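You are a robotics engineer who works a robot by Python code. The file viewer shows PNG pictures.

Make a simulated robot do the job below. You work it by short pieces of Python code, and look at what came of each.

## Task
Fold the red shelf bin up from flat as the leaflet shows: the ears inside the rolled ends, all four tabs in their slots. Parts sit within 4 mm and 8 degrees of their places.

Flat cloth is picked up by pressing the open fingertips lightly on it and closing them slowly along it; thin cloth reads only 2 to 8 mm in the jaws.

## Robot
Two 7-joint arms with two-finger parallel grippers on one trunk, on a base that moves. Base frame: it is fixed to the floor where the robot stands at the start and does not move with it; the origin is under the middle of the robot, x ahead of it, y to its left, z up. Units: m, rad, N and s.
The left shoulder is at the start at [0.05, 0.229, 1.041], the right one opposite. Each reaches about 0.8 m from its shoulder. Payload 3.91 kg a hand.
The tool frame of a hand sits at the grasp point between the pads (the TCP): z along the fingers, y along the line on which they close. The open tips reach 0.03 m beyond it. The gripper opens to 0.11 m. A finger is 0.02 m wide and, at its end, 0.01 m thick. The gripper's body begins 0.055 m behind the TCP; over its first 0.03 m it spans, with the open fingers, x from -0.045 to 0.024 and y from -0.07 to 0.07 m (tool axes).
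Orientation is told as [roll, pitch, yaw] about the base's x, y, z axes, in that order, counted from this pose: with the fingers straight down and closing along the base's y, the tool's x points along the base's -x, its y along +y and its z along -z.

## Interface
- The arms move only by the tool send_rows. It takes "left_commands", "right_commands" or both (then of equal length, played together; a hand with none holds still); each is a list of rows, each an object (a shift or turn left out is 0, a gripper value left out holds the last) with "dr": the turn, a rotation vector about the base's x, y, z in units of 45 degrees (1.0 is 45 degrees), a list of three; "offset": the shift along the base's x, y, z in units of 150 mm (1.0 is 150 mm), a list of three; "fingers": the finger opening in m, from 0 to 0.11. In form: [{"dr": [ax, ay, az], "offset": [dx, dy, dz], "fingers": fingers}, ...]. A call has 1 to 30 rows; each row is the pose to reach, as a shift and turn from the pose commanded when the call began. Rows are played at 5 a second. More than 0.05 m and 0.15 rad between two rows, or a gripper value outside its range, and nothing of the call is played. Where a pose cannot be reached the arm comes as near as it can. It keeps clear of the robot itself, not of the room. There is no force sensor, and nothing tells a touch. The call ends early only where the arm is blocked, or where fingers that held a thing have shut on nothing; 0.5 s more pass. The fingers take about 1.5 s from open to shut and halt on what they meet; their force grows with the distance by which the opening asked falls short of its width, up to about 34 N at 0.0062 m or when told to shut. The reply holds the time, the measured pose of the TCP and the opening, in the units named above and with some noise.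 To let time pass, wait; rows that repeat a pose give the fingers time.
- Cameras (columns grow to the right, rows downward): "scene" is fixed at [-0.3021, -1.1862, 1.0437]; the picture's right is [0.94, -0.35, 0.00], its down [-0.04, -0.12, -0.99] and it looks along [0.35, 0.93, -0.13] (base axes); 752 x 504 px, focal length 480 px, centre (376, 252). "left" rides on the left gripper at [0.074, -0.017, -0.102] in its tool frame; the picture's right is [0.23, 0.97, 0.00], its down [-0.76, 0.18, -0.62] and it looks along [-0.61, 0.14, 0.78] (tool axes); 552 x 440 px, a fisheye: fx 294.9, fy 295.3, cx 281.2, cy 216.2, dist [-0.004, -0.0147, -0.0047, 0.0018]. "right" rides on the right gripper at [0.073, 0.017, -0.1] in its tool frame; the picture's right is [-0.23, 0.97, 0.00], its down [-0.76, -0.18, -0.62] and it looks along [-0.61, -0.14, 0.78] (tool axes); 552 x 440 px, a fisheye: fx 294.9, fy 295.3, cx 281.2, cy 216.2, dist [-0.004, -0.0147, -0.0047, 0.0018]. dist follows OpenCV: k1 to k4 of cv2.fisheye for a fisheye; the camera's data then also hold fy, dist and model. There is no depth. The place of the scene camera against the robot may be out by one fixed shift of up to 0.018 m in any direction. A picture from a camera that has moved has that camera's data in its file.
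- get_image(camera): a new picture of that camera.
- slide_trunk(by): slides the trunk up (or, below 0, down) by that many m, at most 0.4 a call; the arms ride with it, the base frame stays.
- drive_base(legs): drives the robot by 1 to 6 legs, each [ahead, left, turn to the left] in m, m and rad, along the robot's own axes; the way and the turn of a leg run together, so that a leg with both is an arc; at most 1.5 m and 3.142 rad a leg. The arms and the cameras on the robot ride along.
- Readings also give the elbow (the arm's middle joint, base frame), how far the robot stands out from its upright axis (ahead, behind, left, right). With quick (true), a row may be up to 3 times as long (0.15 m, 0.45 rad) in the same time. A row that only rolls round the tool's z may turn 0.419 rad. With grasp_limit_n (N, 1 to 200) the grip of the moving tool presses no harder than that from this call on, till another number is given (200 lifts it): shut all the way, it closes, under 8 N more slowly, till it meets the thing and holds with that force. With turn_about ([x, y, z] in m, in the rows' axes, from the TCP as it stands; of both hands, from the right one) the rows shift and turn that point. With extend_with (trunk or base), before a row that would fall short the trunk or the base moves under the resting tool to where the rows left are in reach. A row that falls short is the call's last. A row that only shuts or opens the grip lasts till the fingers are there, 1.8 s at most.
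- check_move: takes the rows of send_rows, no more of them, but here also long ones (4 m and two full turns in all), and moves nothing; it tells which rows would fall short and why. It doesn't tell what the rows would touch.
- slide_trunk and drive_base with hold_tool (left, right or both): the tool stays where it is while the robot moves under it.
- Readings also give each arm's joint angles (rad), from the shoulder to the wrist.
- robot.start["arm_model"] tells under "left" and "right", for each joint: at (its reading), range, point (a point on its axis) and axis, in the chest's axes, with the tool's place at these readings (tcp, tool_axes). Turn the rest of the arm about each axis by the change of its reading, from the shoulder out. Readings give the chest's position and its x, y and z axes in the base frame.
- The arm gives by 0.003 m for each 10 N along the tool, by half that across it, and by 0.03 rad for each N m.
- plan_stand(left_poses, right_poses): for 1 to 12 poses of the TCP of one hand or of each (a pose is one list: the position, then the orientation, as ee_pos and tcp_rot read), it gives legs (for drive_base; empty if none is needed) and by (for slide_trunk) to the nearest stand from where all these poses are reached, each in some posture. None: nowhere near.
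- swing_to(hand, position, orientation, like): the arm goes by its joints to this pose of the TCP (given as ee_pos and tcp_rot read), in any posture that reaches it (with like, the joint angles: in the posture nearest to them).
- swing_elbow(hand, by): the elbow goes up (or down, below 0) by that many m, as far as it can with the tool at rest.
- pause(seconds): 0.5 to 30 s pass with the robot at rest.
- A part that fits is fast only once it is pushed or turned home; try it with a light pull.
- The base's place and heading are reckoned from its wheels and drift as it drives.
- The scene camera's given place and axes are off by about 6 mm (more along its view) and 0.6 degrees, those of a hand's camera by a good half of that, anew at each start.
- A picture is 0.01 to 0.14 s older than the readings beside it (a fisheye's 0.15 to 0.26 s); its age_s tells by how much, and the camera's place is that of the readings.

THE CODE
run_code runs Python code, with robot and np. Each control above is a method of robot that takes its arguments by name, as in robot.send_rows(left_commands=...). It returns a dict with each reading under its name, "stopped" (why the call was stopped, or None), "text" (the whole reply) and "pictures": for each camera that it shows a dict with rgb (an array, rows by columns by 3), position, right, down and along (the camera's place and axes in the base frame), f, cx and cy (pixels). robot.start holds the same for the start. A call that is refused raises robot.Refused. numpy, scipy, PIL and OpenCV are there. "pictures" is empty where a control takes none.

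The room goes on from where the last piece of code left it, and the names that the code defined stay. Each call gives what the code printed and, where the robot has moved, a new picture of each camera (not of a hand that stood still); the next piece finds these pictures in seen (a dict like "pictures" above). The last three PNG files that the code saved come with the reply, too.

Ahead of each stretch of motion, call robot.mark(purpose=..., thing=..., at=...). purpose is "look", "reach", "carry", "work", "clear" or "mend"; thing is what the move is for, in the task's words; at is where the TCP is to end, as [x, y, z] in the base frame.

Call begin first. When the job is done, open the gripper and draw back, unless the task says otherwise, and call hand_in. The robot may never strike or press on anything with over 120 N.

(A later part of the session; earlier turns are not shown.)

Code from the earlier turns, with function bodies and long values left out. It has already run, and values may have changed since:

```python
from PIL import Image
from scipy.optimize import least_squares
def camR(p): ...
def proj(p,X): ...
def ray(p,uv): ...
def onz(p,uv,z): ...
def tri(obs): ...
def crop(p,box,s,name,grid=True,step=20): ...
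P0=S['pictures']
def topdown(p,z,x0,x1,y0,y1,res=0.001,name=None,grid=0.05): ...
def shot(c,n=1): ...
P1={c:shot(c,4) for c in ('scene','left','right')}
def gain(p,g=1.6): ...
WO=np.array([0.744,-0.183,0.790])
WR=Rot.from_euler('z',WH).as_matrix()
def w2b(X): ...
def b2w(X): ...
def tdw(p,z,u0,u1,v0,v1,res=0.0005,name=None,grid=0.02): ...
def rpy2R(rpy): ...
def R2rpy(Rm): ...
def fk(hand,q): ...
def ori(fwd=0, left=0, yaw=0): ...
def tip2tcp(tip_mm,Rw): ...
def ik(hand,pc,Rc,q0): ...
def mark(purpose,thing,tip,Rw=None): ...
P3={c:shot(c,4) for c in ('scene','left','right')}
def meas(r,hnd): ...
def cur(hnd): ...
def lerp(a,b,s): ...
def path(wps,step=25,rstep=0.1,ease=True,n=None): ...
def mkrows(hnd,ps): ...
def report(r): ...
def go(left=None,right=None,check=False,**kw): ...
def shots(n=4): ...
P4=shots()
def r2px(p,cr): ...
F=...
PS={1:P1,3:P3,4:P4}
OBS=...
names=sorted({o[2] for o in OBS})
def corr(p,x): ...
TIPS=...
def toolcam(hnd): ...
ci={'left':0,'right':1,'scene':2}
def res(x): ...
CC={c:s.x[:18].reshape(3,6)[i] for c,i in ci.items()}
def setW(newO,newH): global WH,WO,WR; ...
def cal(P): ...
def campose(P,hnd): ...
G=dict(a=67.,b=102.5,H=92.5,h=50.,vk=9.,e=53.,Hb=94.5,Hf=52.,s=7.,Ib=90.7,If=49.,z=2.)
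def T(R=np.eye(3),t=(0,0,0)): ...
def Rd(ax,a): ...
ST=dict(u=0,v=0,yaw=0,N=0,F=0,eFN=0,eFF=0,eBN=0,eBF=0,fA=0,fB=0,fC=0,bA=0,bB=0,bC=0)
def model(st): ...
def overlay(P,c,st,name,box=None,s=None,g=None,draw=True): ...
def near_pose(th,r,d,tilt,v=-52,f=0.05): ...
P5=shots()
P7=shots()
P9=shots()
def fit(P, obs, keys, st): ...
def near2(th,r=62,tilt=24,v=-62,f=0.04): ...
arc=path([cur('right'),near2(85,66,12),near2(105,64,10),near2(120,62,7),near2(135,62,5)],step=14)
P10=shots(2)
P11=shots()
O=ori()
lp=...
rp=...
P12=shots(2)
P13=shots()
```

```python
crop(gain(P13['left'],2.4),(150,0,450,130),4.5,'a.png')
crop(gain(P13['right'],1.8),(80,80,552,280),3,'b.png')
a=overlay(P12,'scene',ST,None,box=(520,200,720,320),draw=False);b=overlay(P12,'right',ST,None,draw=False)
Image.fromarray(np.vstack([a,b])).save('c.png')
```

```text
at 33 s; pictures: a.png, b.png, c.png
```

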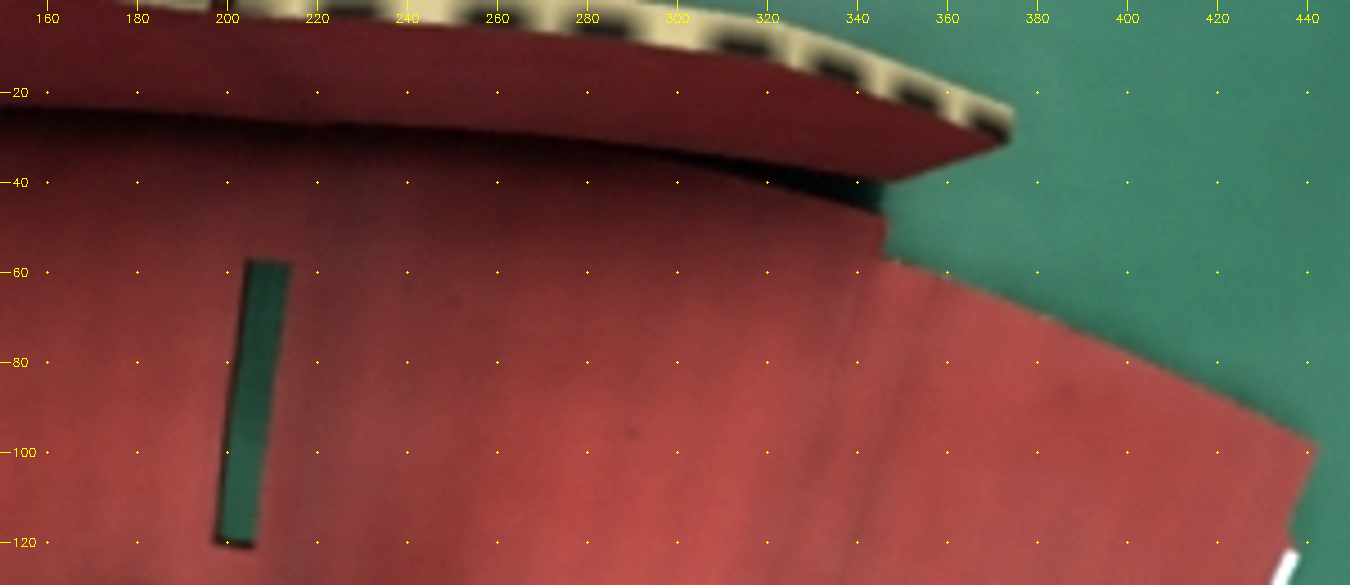

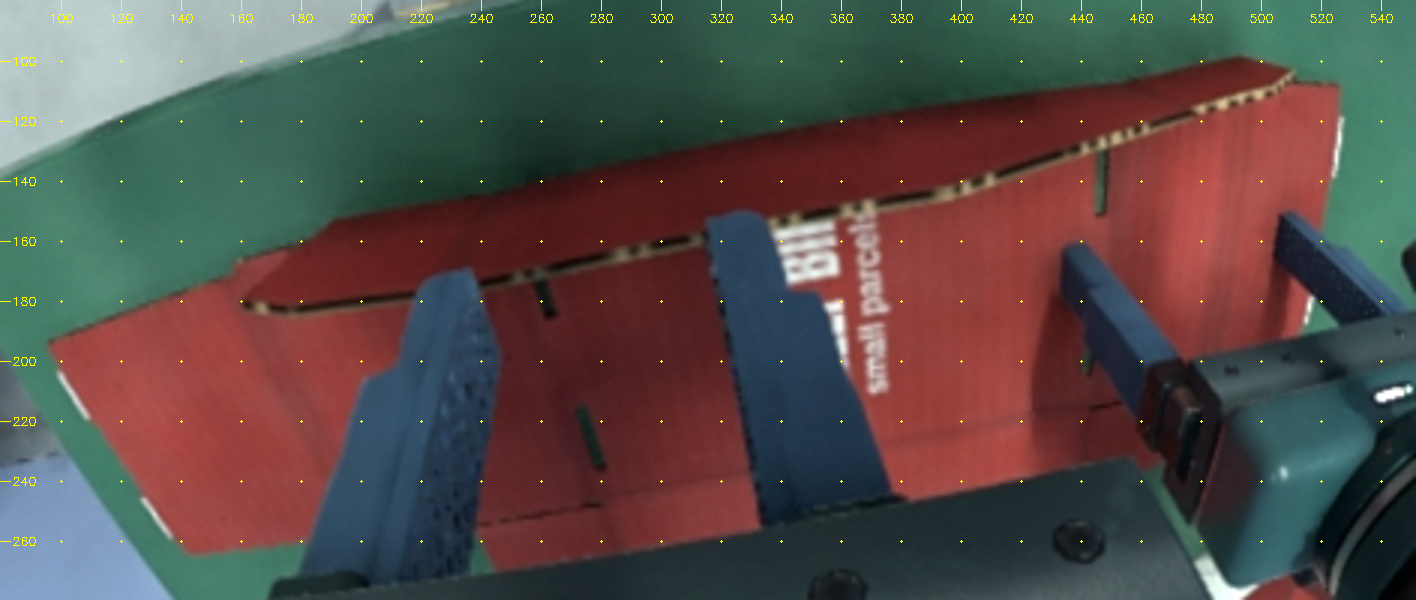

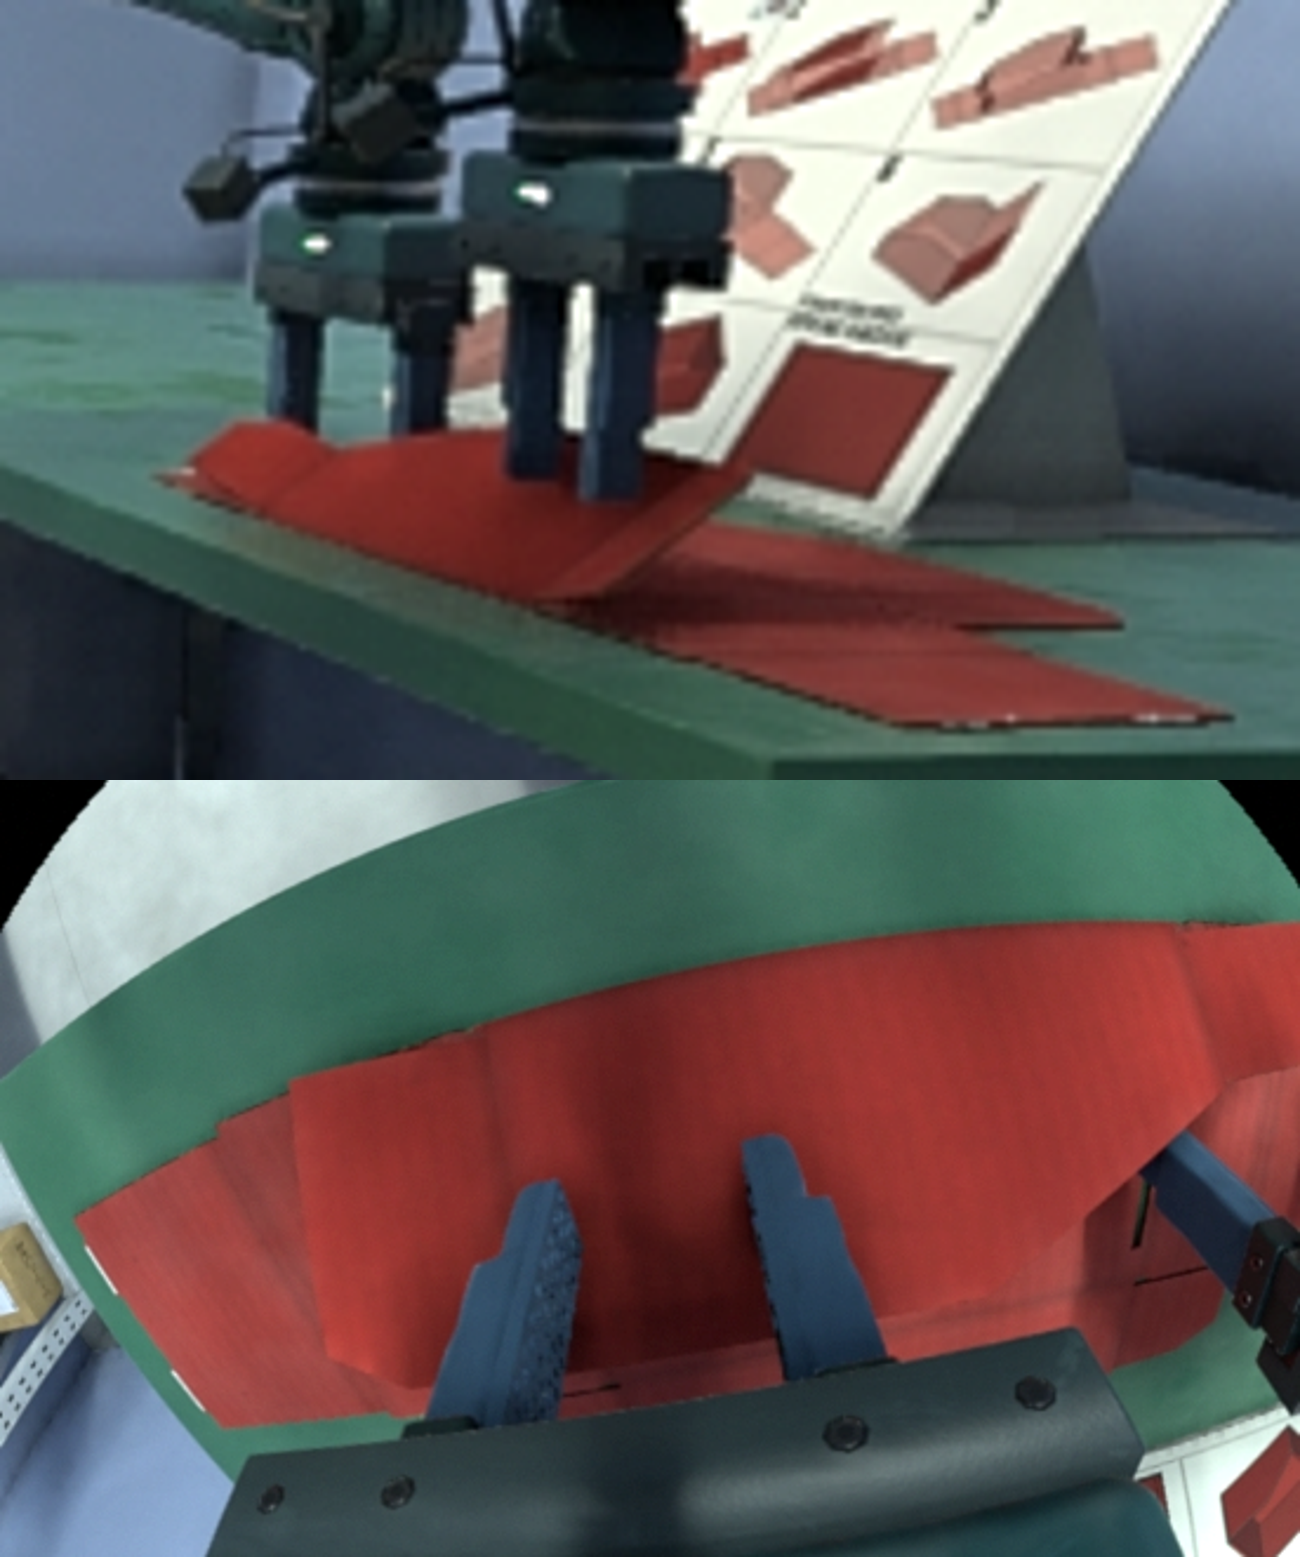

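```python
PS.update({5:P5,12:P12,13:P13})
new={('right',13):dict(iBN=(95.8,193.8),iBF=(142.2,263.8),tBN=(104.2,211.2),tBF=(131.8,252.2),sBF=(276.8,225.5),iFN=(525.8,107.8),tFN=(525.2,128.5)),
('left',13):dict(sFN=(205.5,89.3),iFN=(442.4,97.3),tFN=(427.5,143.9),sFF=(195.3,207.6)),
('left',5):dict(sFN=(295,98.9),sFF=(264.5,214.8),tFN=(480.6,160),tFF=(428.8,244.1),iFN=(495.5,121.8)),
('right',12):dict(iBN=(31.8,185.1),iBF=(93.3,274.7),tBN=(42.4,207.6),tBF=(79.3,259))}
OBS2=OBS+[(c,i,k,np.array(uv)) for (c,i),d in new.items() for k,uv in d.items()]
vi={k:i for i,k in enumerate(list(F)+list(new))};nv=len(vi)
X0=np.array([np.mean([b2w(onz(corr(PS[i][c],CC[c]),uv,WO[2]+0.003)) for c,i,k,uv in OBS2 if k==n and c!='scene'],0)[:2] for n in names])
def res(x):
    cc=x[:18].reshape(3,6);z=x[18];vv=x[19:19+6*nv].reshape(nv,6);mv=x[19+6*nv:22+6*nv];XY=x[22+6*nv:].reshape(-1,2);o=[]
    for c,i,k,uv in OBS2:
        p=corr(PS[i][c],cc[ci[c]])
        if c!='scene': p=corr(p,vv[vi[c,i]])
        X=np.array([*XY[names.index(k)],z])
        if i>5: X=X+[mv[0]-mv[2]*X[1],mv[1]+mv[2]*X[0],0]
        o+=list((proj(p,w2b(X))-uv)/0.6)
    for hnd in TIPS:
        for X,uv in TIPS[hnd]: o+=list((proj(corr(toolcam(hnd),cc[ci[hnd]]),X)-uv)/1.0)
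    o+=list((cc/np.array([[.002]*3+[.004]*3]*2+[[.012]*3+[.007]*3])).ravel())+list((vv/np.array([.001]*3+[.002]*3)).ravel())+[(z-0.003)/0.001]+list(mv/[.001,.001,.005])
    return np.array(o)
s=least_squares(res,np.r_[np.zeros(18),0.003,np.zeros(6*nv+3),X0.ravel()],x_scale=1e-3)
print(np.sqrt(np.mean(s.fun**2)),s.x[:18].reshape(3,6),'z',s.x[18],s.x[19+6*nv:22+6*nv]);print(s.x[19:19+6*nv].reshape(nv,6))
for n,xy in zip(names,s.x[22+6*nv:].reshape(-1,2)):print(n,np.round(xy*1000,1))
print(np.round(s.fun[len(OBS2)*2:len(OBS2)*2+16],1))
CC={c:s.x[:18].reshape(3,6)[i] for c,i in ci.items()}
ims=[]
for P,ang in((P9,55),(P11,73),(P13,73)):
    ST['N']=ang;ims.append(overlay(P,'right',ST,None,box=(80,90,552,280)))
Image.fromarray(np.vstack(ims)).save('a.png')
```

```text
0.6554338041643776 [[ 0.0043  0.0003  0.0024  0.0007  0.0025  0.0025]
 [ 0.0003 -0.0007 -0.0069  0.003   0.0042  0.003 ]
 [ 0.0034 -0.004   0.004   0.0057 -0.0037 -0.0061]] z 0.0010136627198196924 [0.0012 0.0012 0.0092]
[[ 0.0003 -0.0004 -0.0007  0.0011  0.0007  0.0001]
 [ 0.0003 -0.0003 -0.0007  0.0004  0.0008 -0.003 ]
 [ 0.0001 -0.      0.0005 -0.0004  0.0001 -0.0001]
 [ 0.0018  0.0011  0.0013 -0.0006  0.0032  0.0051]
 [-0.0007  0.0003 -0.0012 -0.0001 -0.0015  0.0003]
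 [-0.0002 -0.0003 -0.0003  0.0002 -0.0008  0.001 ]
 [-0.0009 -0.0002  0.0003  0.0002 -0.0005 -0.0011]
 [-0.0005  0.0007 -0.0009 -0.0001 -0.001  -0.0011]]
eBF [ 142.9 -155.4]
eBF0 [  67.4 -155.1]
eBN [-143.9 -154.9]
eBN0 [ -68.9 -155. ]
eFF [101.  154.3]
iBF [  59.8 -294.6]
iBN [ -61.2 -293.3]
iFF [ 60.3 209.8]
iFN [-61.7 209.9]
kF [158.6   8.7]
kN [-160.1    8.8]
sBF [ 34.5 -96.7]
sBN [-35.4 -96.6]
sFF [34.3 96.9]
sFN [-35.9  97. ]
tBF [  34.6 -296.5]
tBN [ -35.3 -296.1]
tFF [ 34.4 212.6]
tFN [-35.5 212.7]
[ 0.6 -1.1  0.7  0.9 -0.1 -0.3 -0.3  1.3 -0.4 -0.3  0.4  0.3 -0.4 -0.8 -0.  -0.2]
at 33 s; pictures: a.png
```

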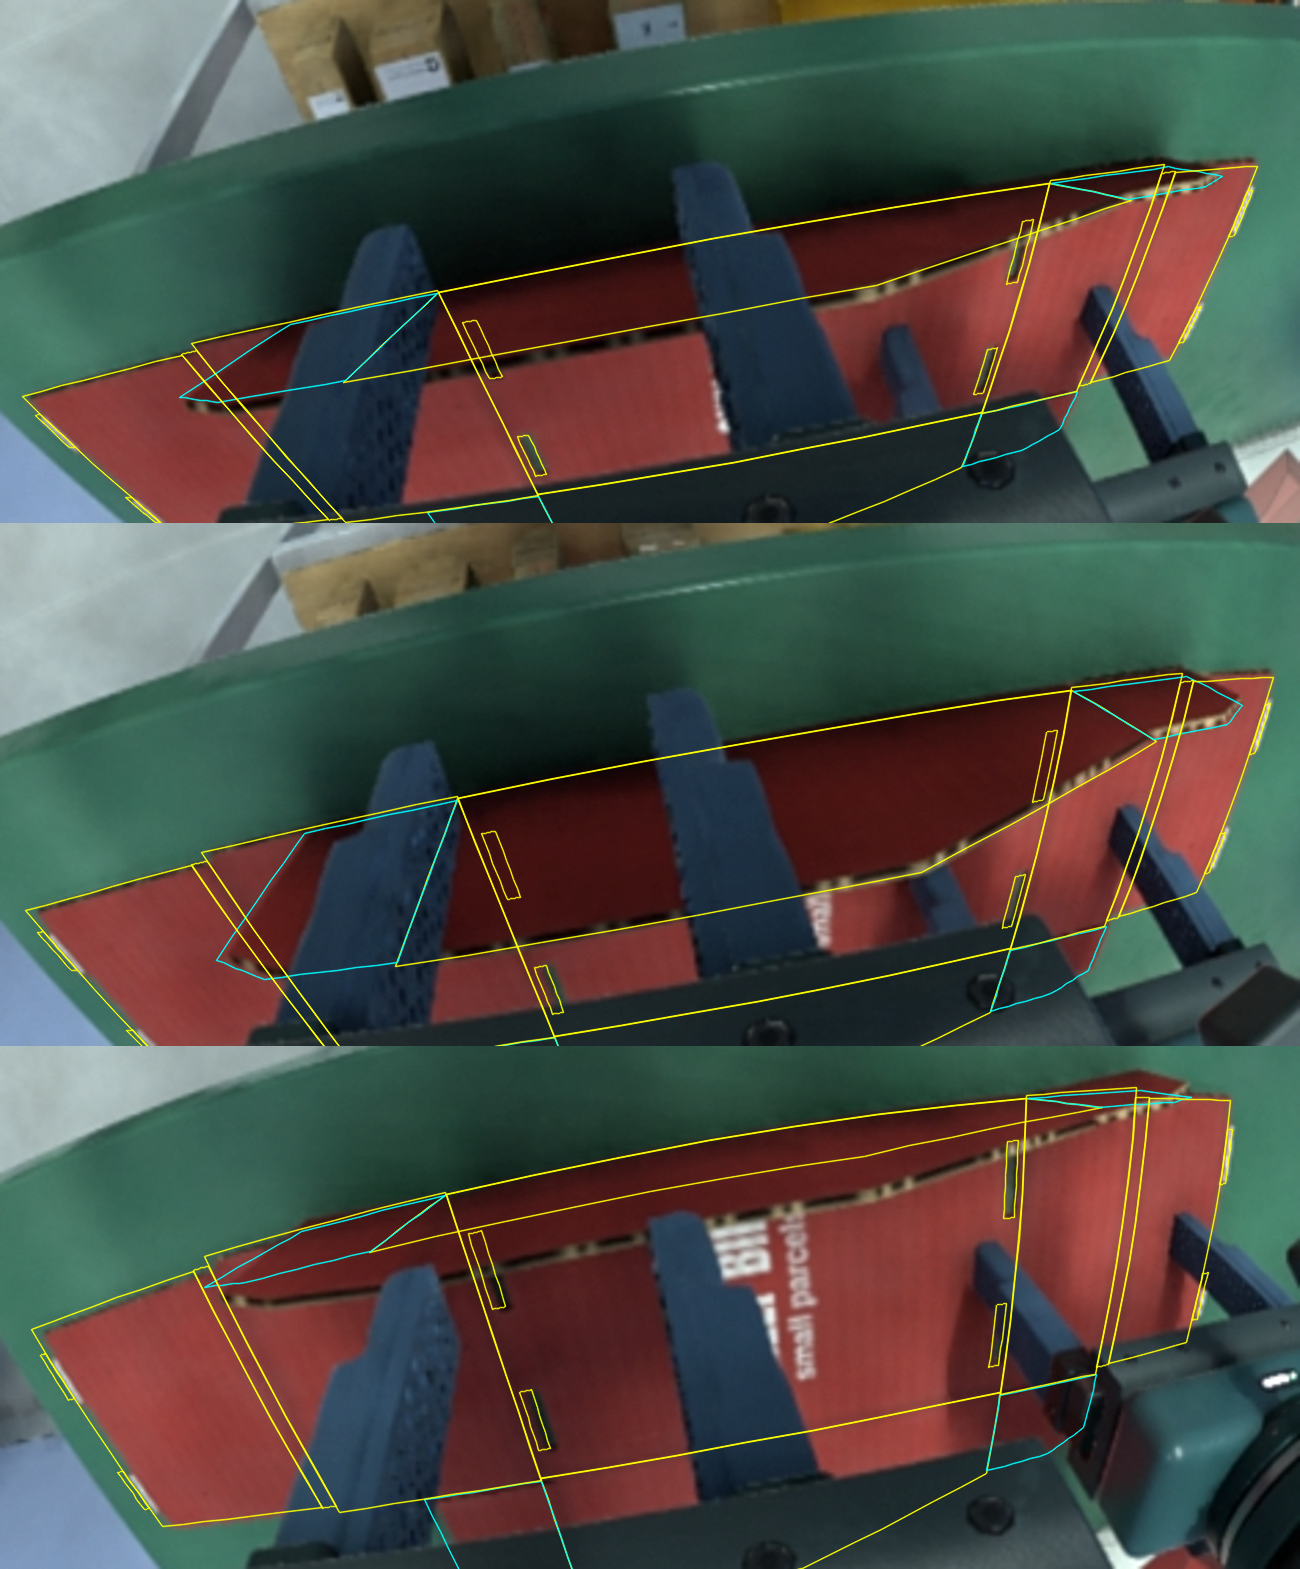

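```python
for P,c in((P7,near2(118,62,12,-52)),(P10,near2(135,62,5)),(P12,near2(148,64,0))): print(campose(P,'right')-c[0])
ST.update(u=0.5,v=1.2,yaw=0.5);G['z']=1.0
k=2.355
def o(x,y,y0=0): return np.array([x/k-.5,(y-y0)/k-.5])
obs=[('right','eBN',4,o(290,1080,780)),('right','eBN',3,o(327,1352,780)),('right','eBN',2,o(405,1389,780)),('right','N',2,o(985,1298,780)),('right','N',3,o(1232,1082,780)),
('left','eFN',4,o(830,80)),('left','eFN',3,o(808,257)),('left','eFN',2,o(668,311)),('left','N',2,o(38,482)),
('scene','eFN',2,np.array([520+240/6.5-.5,200+422/6.5-.5])),('scene','N',3,np.array([520+335/6.5-.5,200+447/6.5-.5])),('scene','N',1,np.array([520+720/6.5-.5,200+466/6.5-.5]))]
st=dict(ST,N=145,eBN=-10,eFN=-10);st.update(fit(P12,obs,['N','eBN','eFN'],st))
overlay(P12,'right',st,'a.png');overlay(P12,'scene',st,'b.png',box=(520,200,720,320))
a=tdw(gain(P3['right'],2),0.001,-0.17,-0.05,-0.17,0.17,0.00025,None,0.01) if False else tdw(gain(corr(P4['right'],CC['right']),2),0.001,-0.17,-0.05,-0.21,0.17,0.00028,None,0.01)
b=tdw(gain(corr(P1['left'],CC['left']),2),0.001,0.05,0.17,-0.21,0.17,0.00028,None,0.01)
Image.fromarray(np.vstack([b,a])).save('c.png')
```

```text
[-1.9595  0.8004  0.1206]
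[-0.8341  0.7082  0.4033]
[-1.9741 -0.3005  2.5681]
{'N': np.float64(146.1), 'eBN': np.float64(-16.7), 'eFN': np.float64(-17.0)} [-1.3 -0.4  2.2  2.6  2.5  1.1 -1.3 -0.7 -1.1  2.1  1.9  0.2  1.2 -1.4  2.7  0.1 -3.6 -3.   7.4  0.5  1.1  0.4 -1.   0.5]
at 33 s; pictures: a.png, b.png, c.png
```

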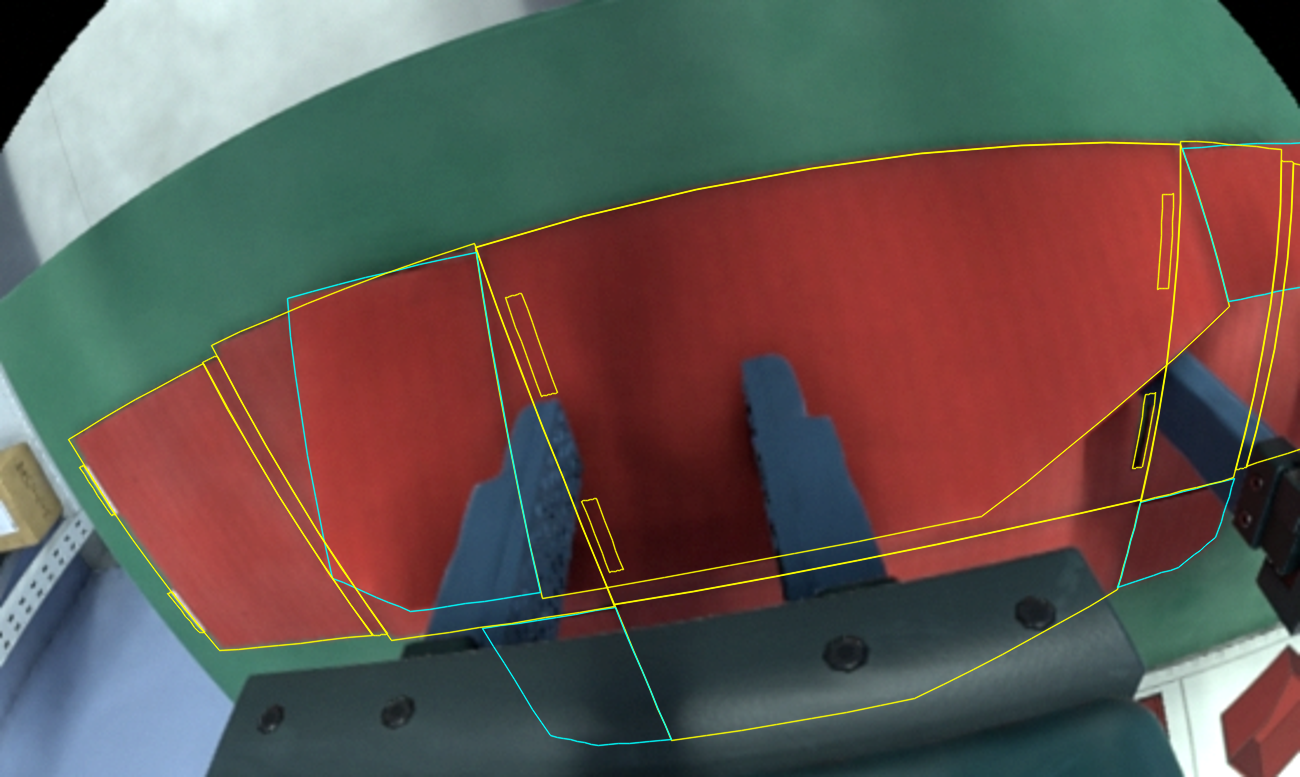

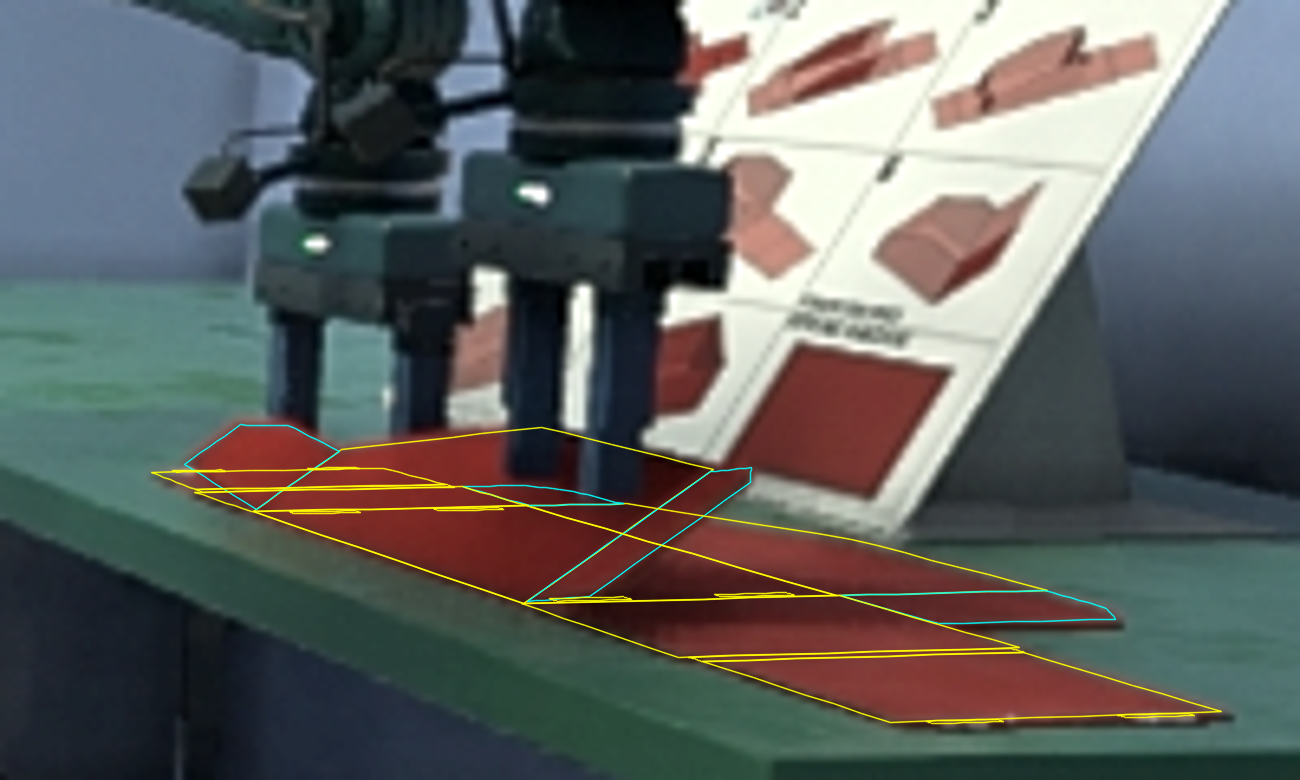

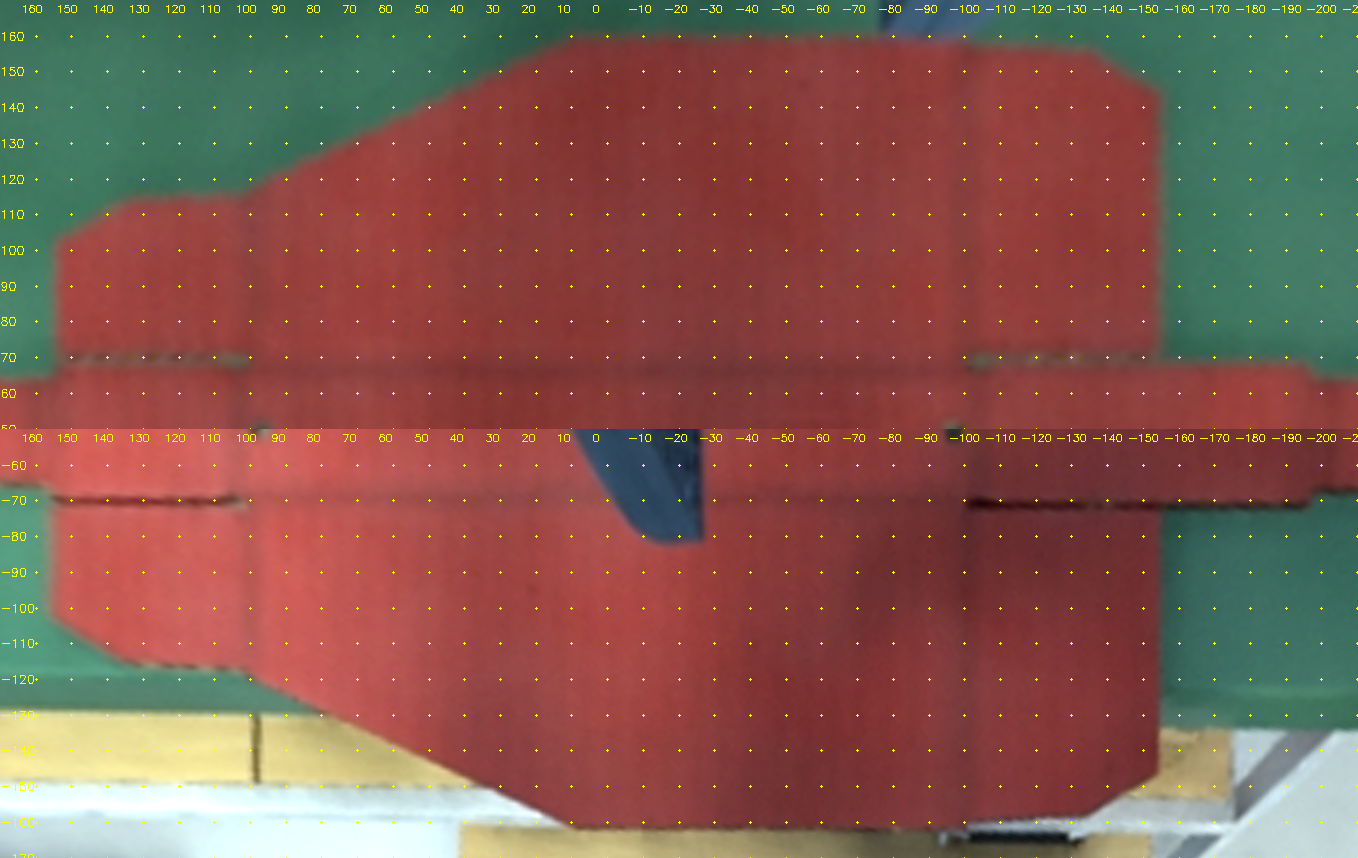

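```python
ST.update(N=78.5,eFN=-5,eBN=-3)
Of=ori(0,0,0.5)
rp=path([cur('right'),((0,-60,116),Of,0.04),((100,-58,85),Of,0.04),((160,-56,40),Of,0.04),((177,-56,12),Of,0.04)],step=32)+[((177,-56,z),Of,0.04) for z in(6,2,-0.5,-1)]
go(right=rp,check=True)
```

```text
15 rows: every row is in reach
at 33 s; pictures: scene
```

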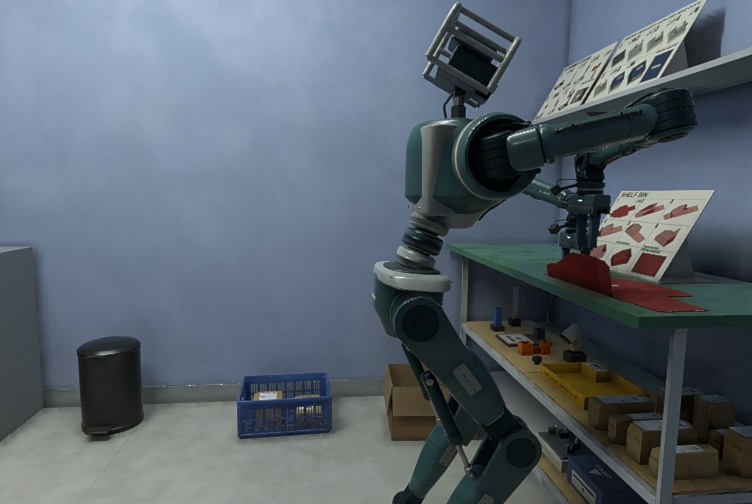

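```python
ps=corr(P0['scene'],CC['scene']);o_=b2w(ps['position'])
lf=[]
for uv in((657,282),(715,189.5)):
    d=WR.T@ray(ps,uv);lf.append((o_+d*(0.02-o_[1])/d[1])*1000)
print(lf);lean=(lf[1][0]-lf[0][0])/(lf[1][2]-lf[0][2]);print(lean)
assert lean>0.45
rp=path([cur('right'),((0,-61,116),Of,0.04),((100,-60,85),Of,0.04),((160,-60,40),Of,0.04),((177,-60,12),Of,0.04)],step=32)+[((177,-60,z),Of,0.04) for z in(6,2,-0.5,-1.5)]
mark('reach','far side wall of the shelf bin',(170,-60,0))
r=go(right=rp)
P14=shots();print(campose(P14,'right'))
overlay(P14,'right',ST,'a.png');overlay(P14,'scene',ST,'b.png',box=(552,200,752,320))
```

```text
[array([186.5947,  20.    ,   0.1524]), array([343.9514,  20.    , 262.7562])]
0.5992171014134374
["right joints allow a turn about the tool's z of: [5.585, -0.349]"]
left tip [ -2.4 137.7   3.4] err [-0.9  1.7  6.4] rot err [ 0.1 -0.1  0. ] grip 0.0904 q [1.541, 0.609, -1.848, 1.761, -1.655, 1.286, -1.977]
right tip [177.6 -60.5   0.3] err [ 0.6 -0.5  1.8] rot err [-0.   0.1  0.1] grip 0.0407 q [1.442, -0.098, -1.819, 0.372, -1.398, 1.367, -2.683]
t 36.5 stopped None chest [-446.2    2.3  320.6]
[176.7732 -60.6205   1.5291]
at 37 s; pictures: scene, right, a.png, b.png
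```

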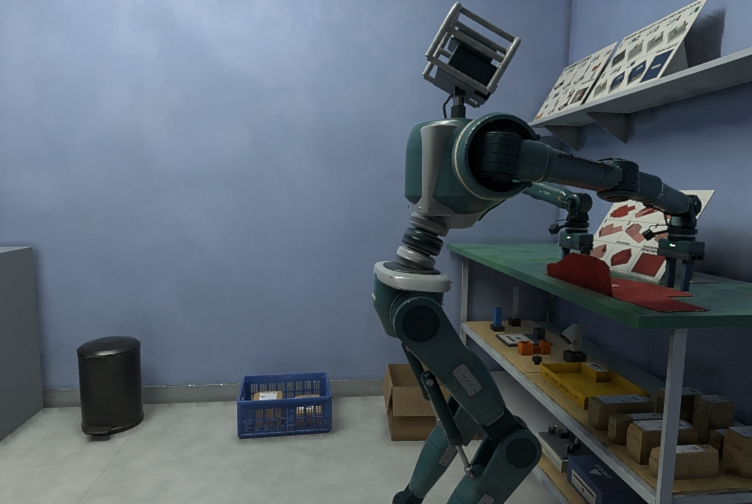

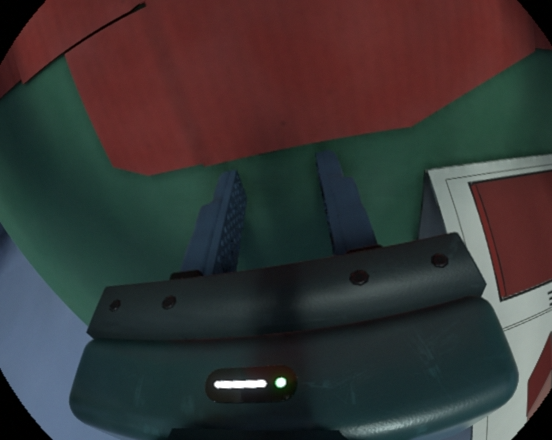

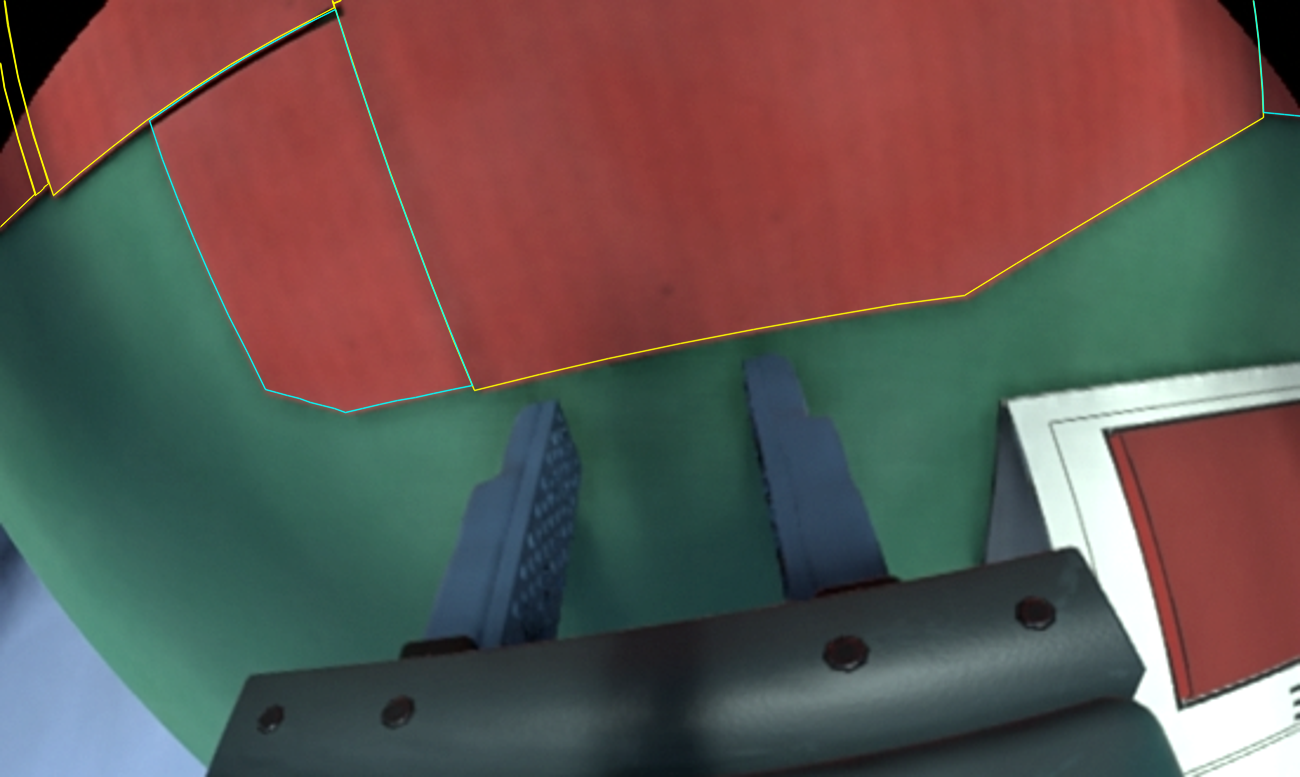

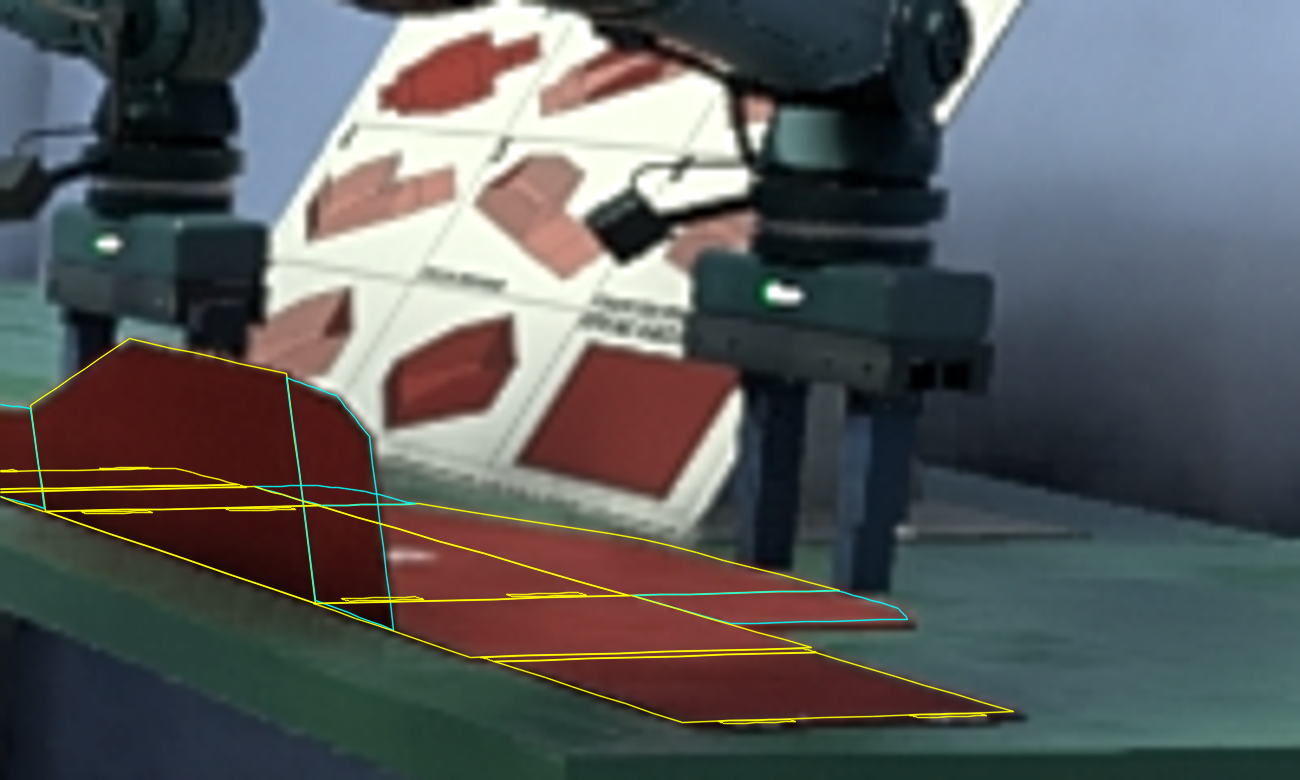

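```python
def far1(th,r=89.7,v=-60,f=0.04):
    t=np.radians(th);return (np.array([68.4+10+r*np.cos(t),v,0.5+r*np.sin(t)]),Of,f)
rp=[((175,-60,0.3),Of,0.04),((171,-60,0.5),Of,0.04),far1(0),far1(0)]+[far1(th) for th in(2,6,11,17,23,29,35,40)]
mark('work','far side wall of the shelf bin',(26,-60,38))
r=go(right=rp)
P15=shots();print(campose(P15,'right'))
ST['F']=40
overlay(P15,'right',ST,'a.png');overlay(P15,'scene',ST,'b.png',box=(552,200,752,320))
```

```text
["right joints allow a turn about the tool's z of: [5.411, -0.524]"]
left tip [ -2.4 137.4   3.4] err [-0.9  1.4  6.4] rot err [-0.  -0.2 -0.2] grip 0.0904 q [1.541, 0.609, -1.847, 1.761, -1.653, 1.288, -1.981]
right tip [147.3 -60.2  61.6] err [ 0.2 -0.2  3.4] rot err [-0.   0.1  0.1] grip 0.0407 q [1.595, 0.12, -1.806, 0.867, -1.4, 1.41, -2.417]
t 39.4 stopped None chest [-445.8    2.3  320.5]
[147.4982 -60.6708  60.882 ]
at 39 s; pictures: scene, right, a.png, b.png
```

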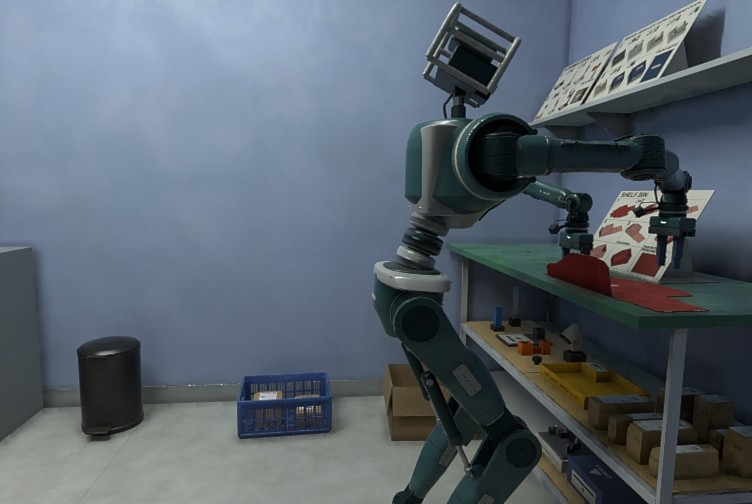

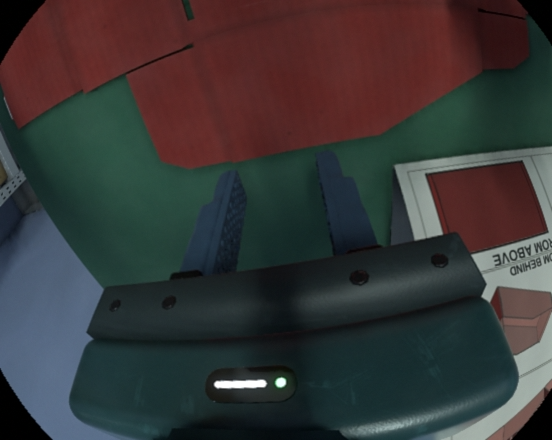

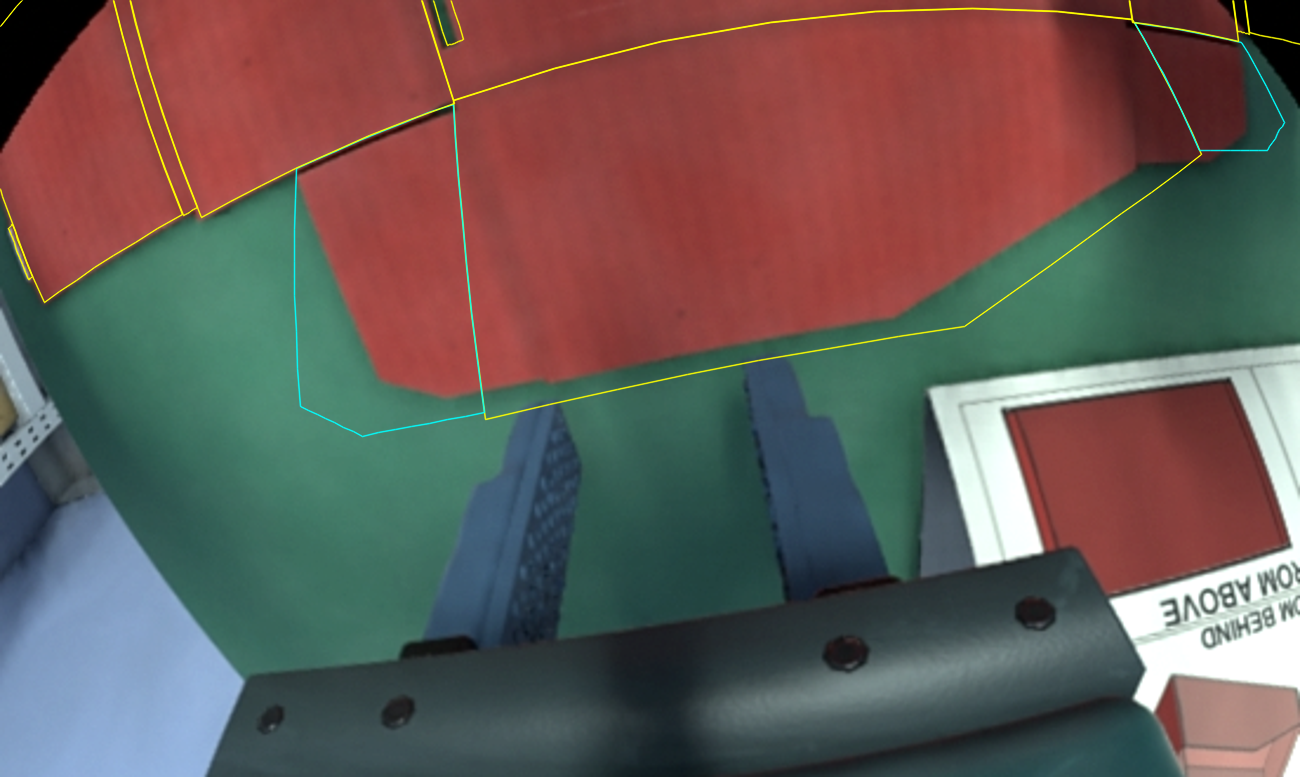

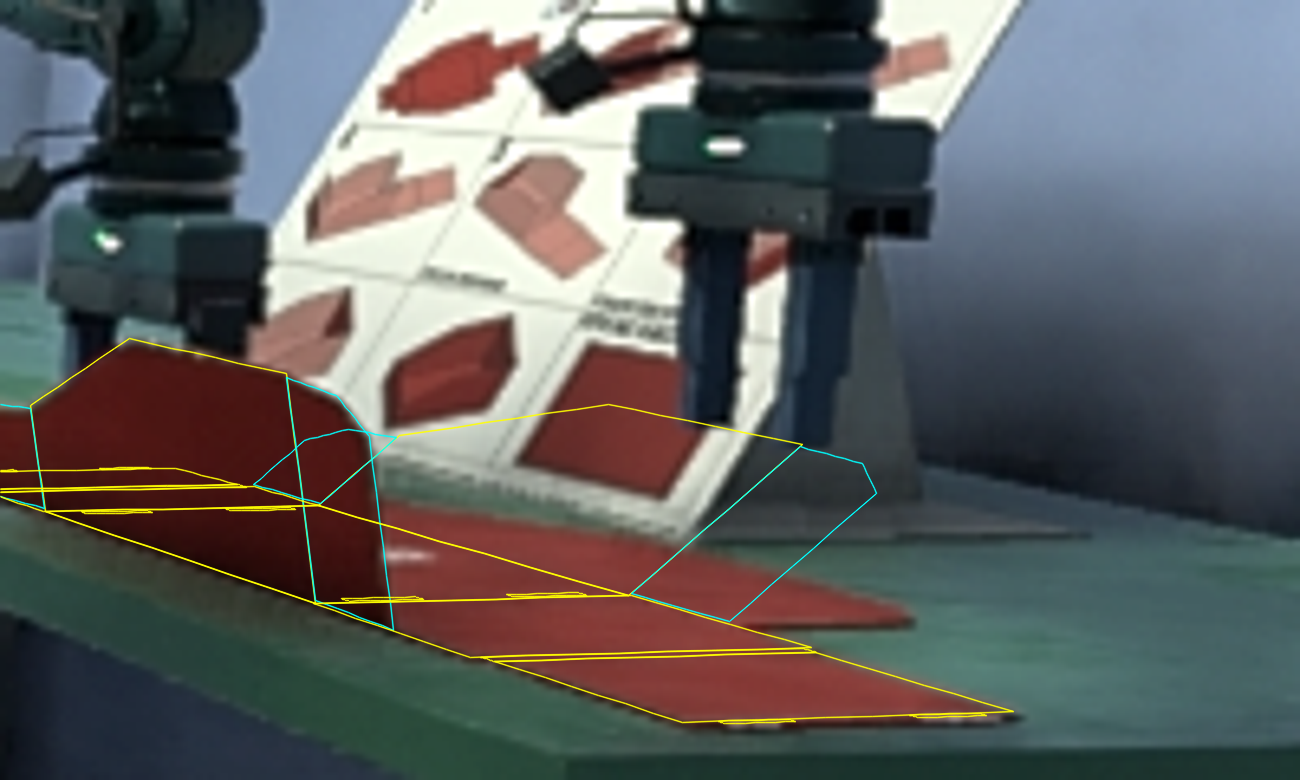

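```python
ST['F']=0
mark('mend','far side wall of the shelf bin',(176,-60,0))
rp=path([cur('right'),((172,-60,25),Of,0.04),((176,-60,6),Of,0.04)],step=16)+[((176,-60,z),Of,0.04) for z in(0,-3,-5)]
r=go(right=rp)
P16=shots();print(campose(P16,'right'))
ims=[overlay(P,'scene',ST,None,box=(640,270,720,305),s=14,draw=False) for P in(P14,P15,P16)]
Image.fromarray(np.vstack(ims)).save('a.png')
ims=[overlay(P,'right',ST,None,box=(190,120,370,200),s=7,draw=False,g=2.2) for P in(P14,P16)]
Image.fromarray(np.vstack(ims)).save('b.png')
```

```text
["right joints allow a turn about the tool's z of: [5.585, -0.349]"]
left tip [ -2.3 137.4   3.4] err [-0.8  1.4  6.4] rot err [-0.  -0.2 -0.2] grip 0.0904 q [1.539, 0.607, -1.848, 1.759, -1.655, 1.286, -1.979]
right tip [175.9 -57.6   1.2] err [-0.1  2.4  6.2] rot err [ 0.  -0.1  0.1] grip 0.0408 q [1.443, -0.082, -1.81, 0.414, -1.412, 1.363, -2.656]
t 41.3 stopped None chest [-446.3    2.4  320.7]
[174.4994 -58.8238  -0.1972]
at 41 s; pictures: scene, right, a.png, b.png
```

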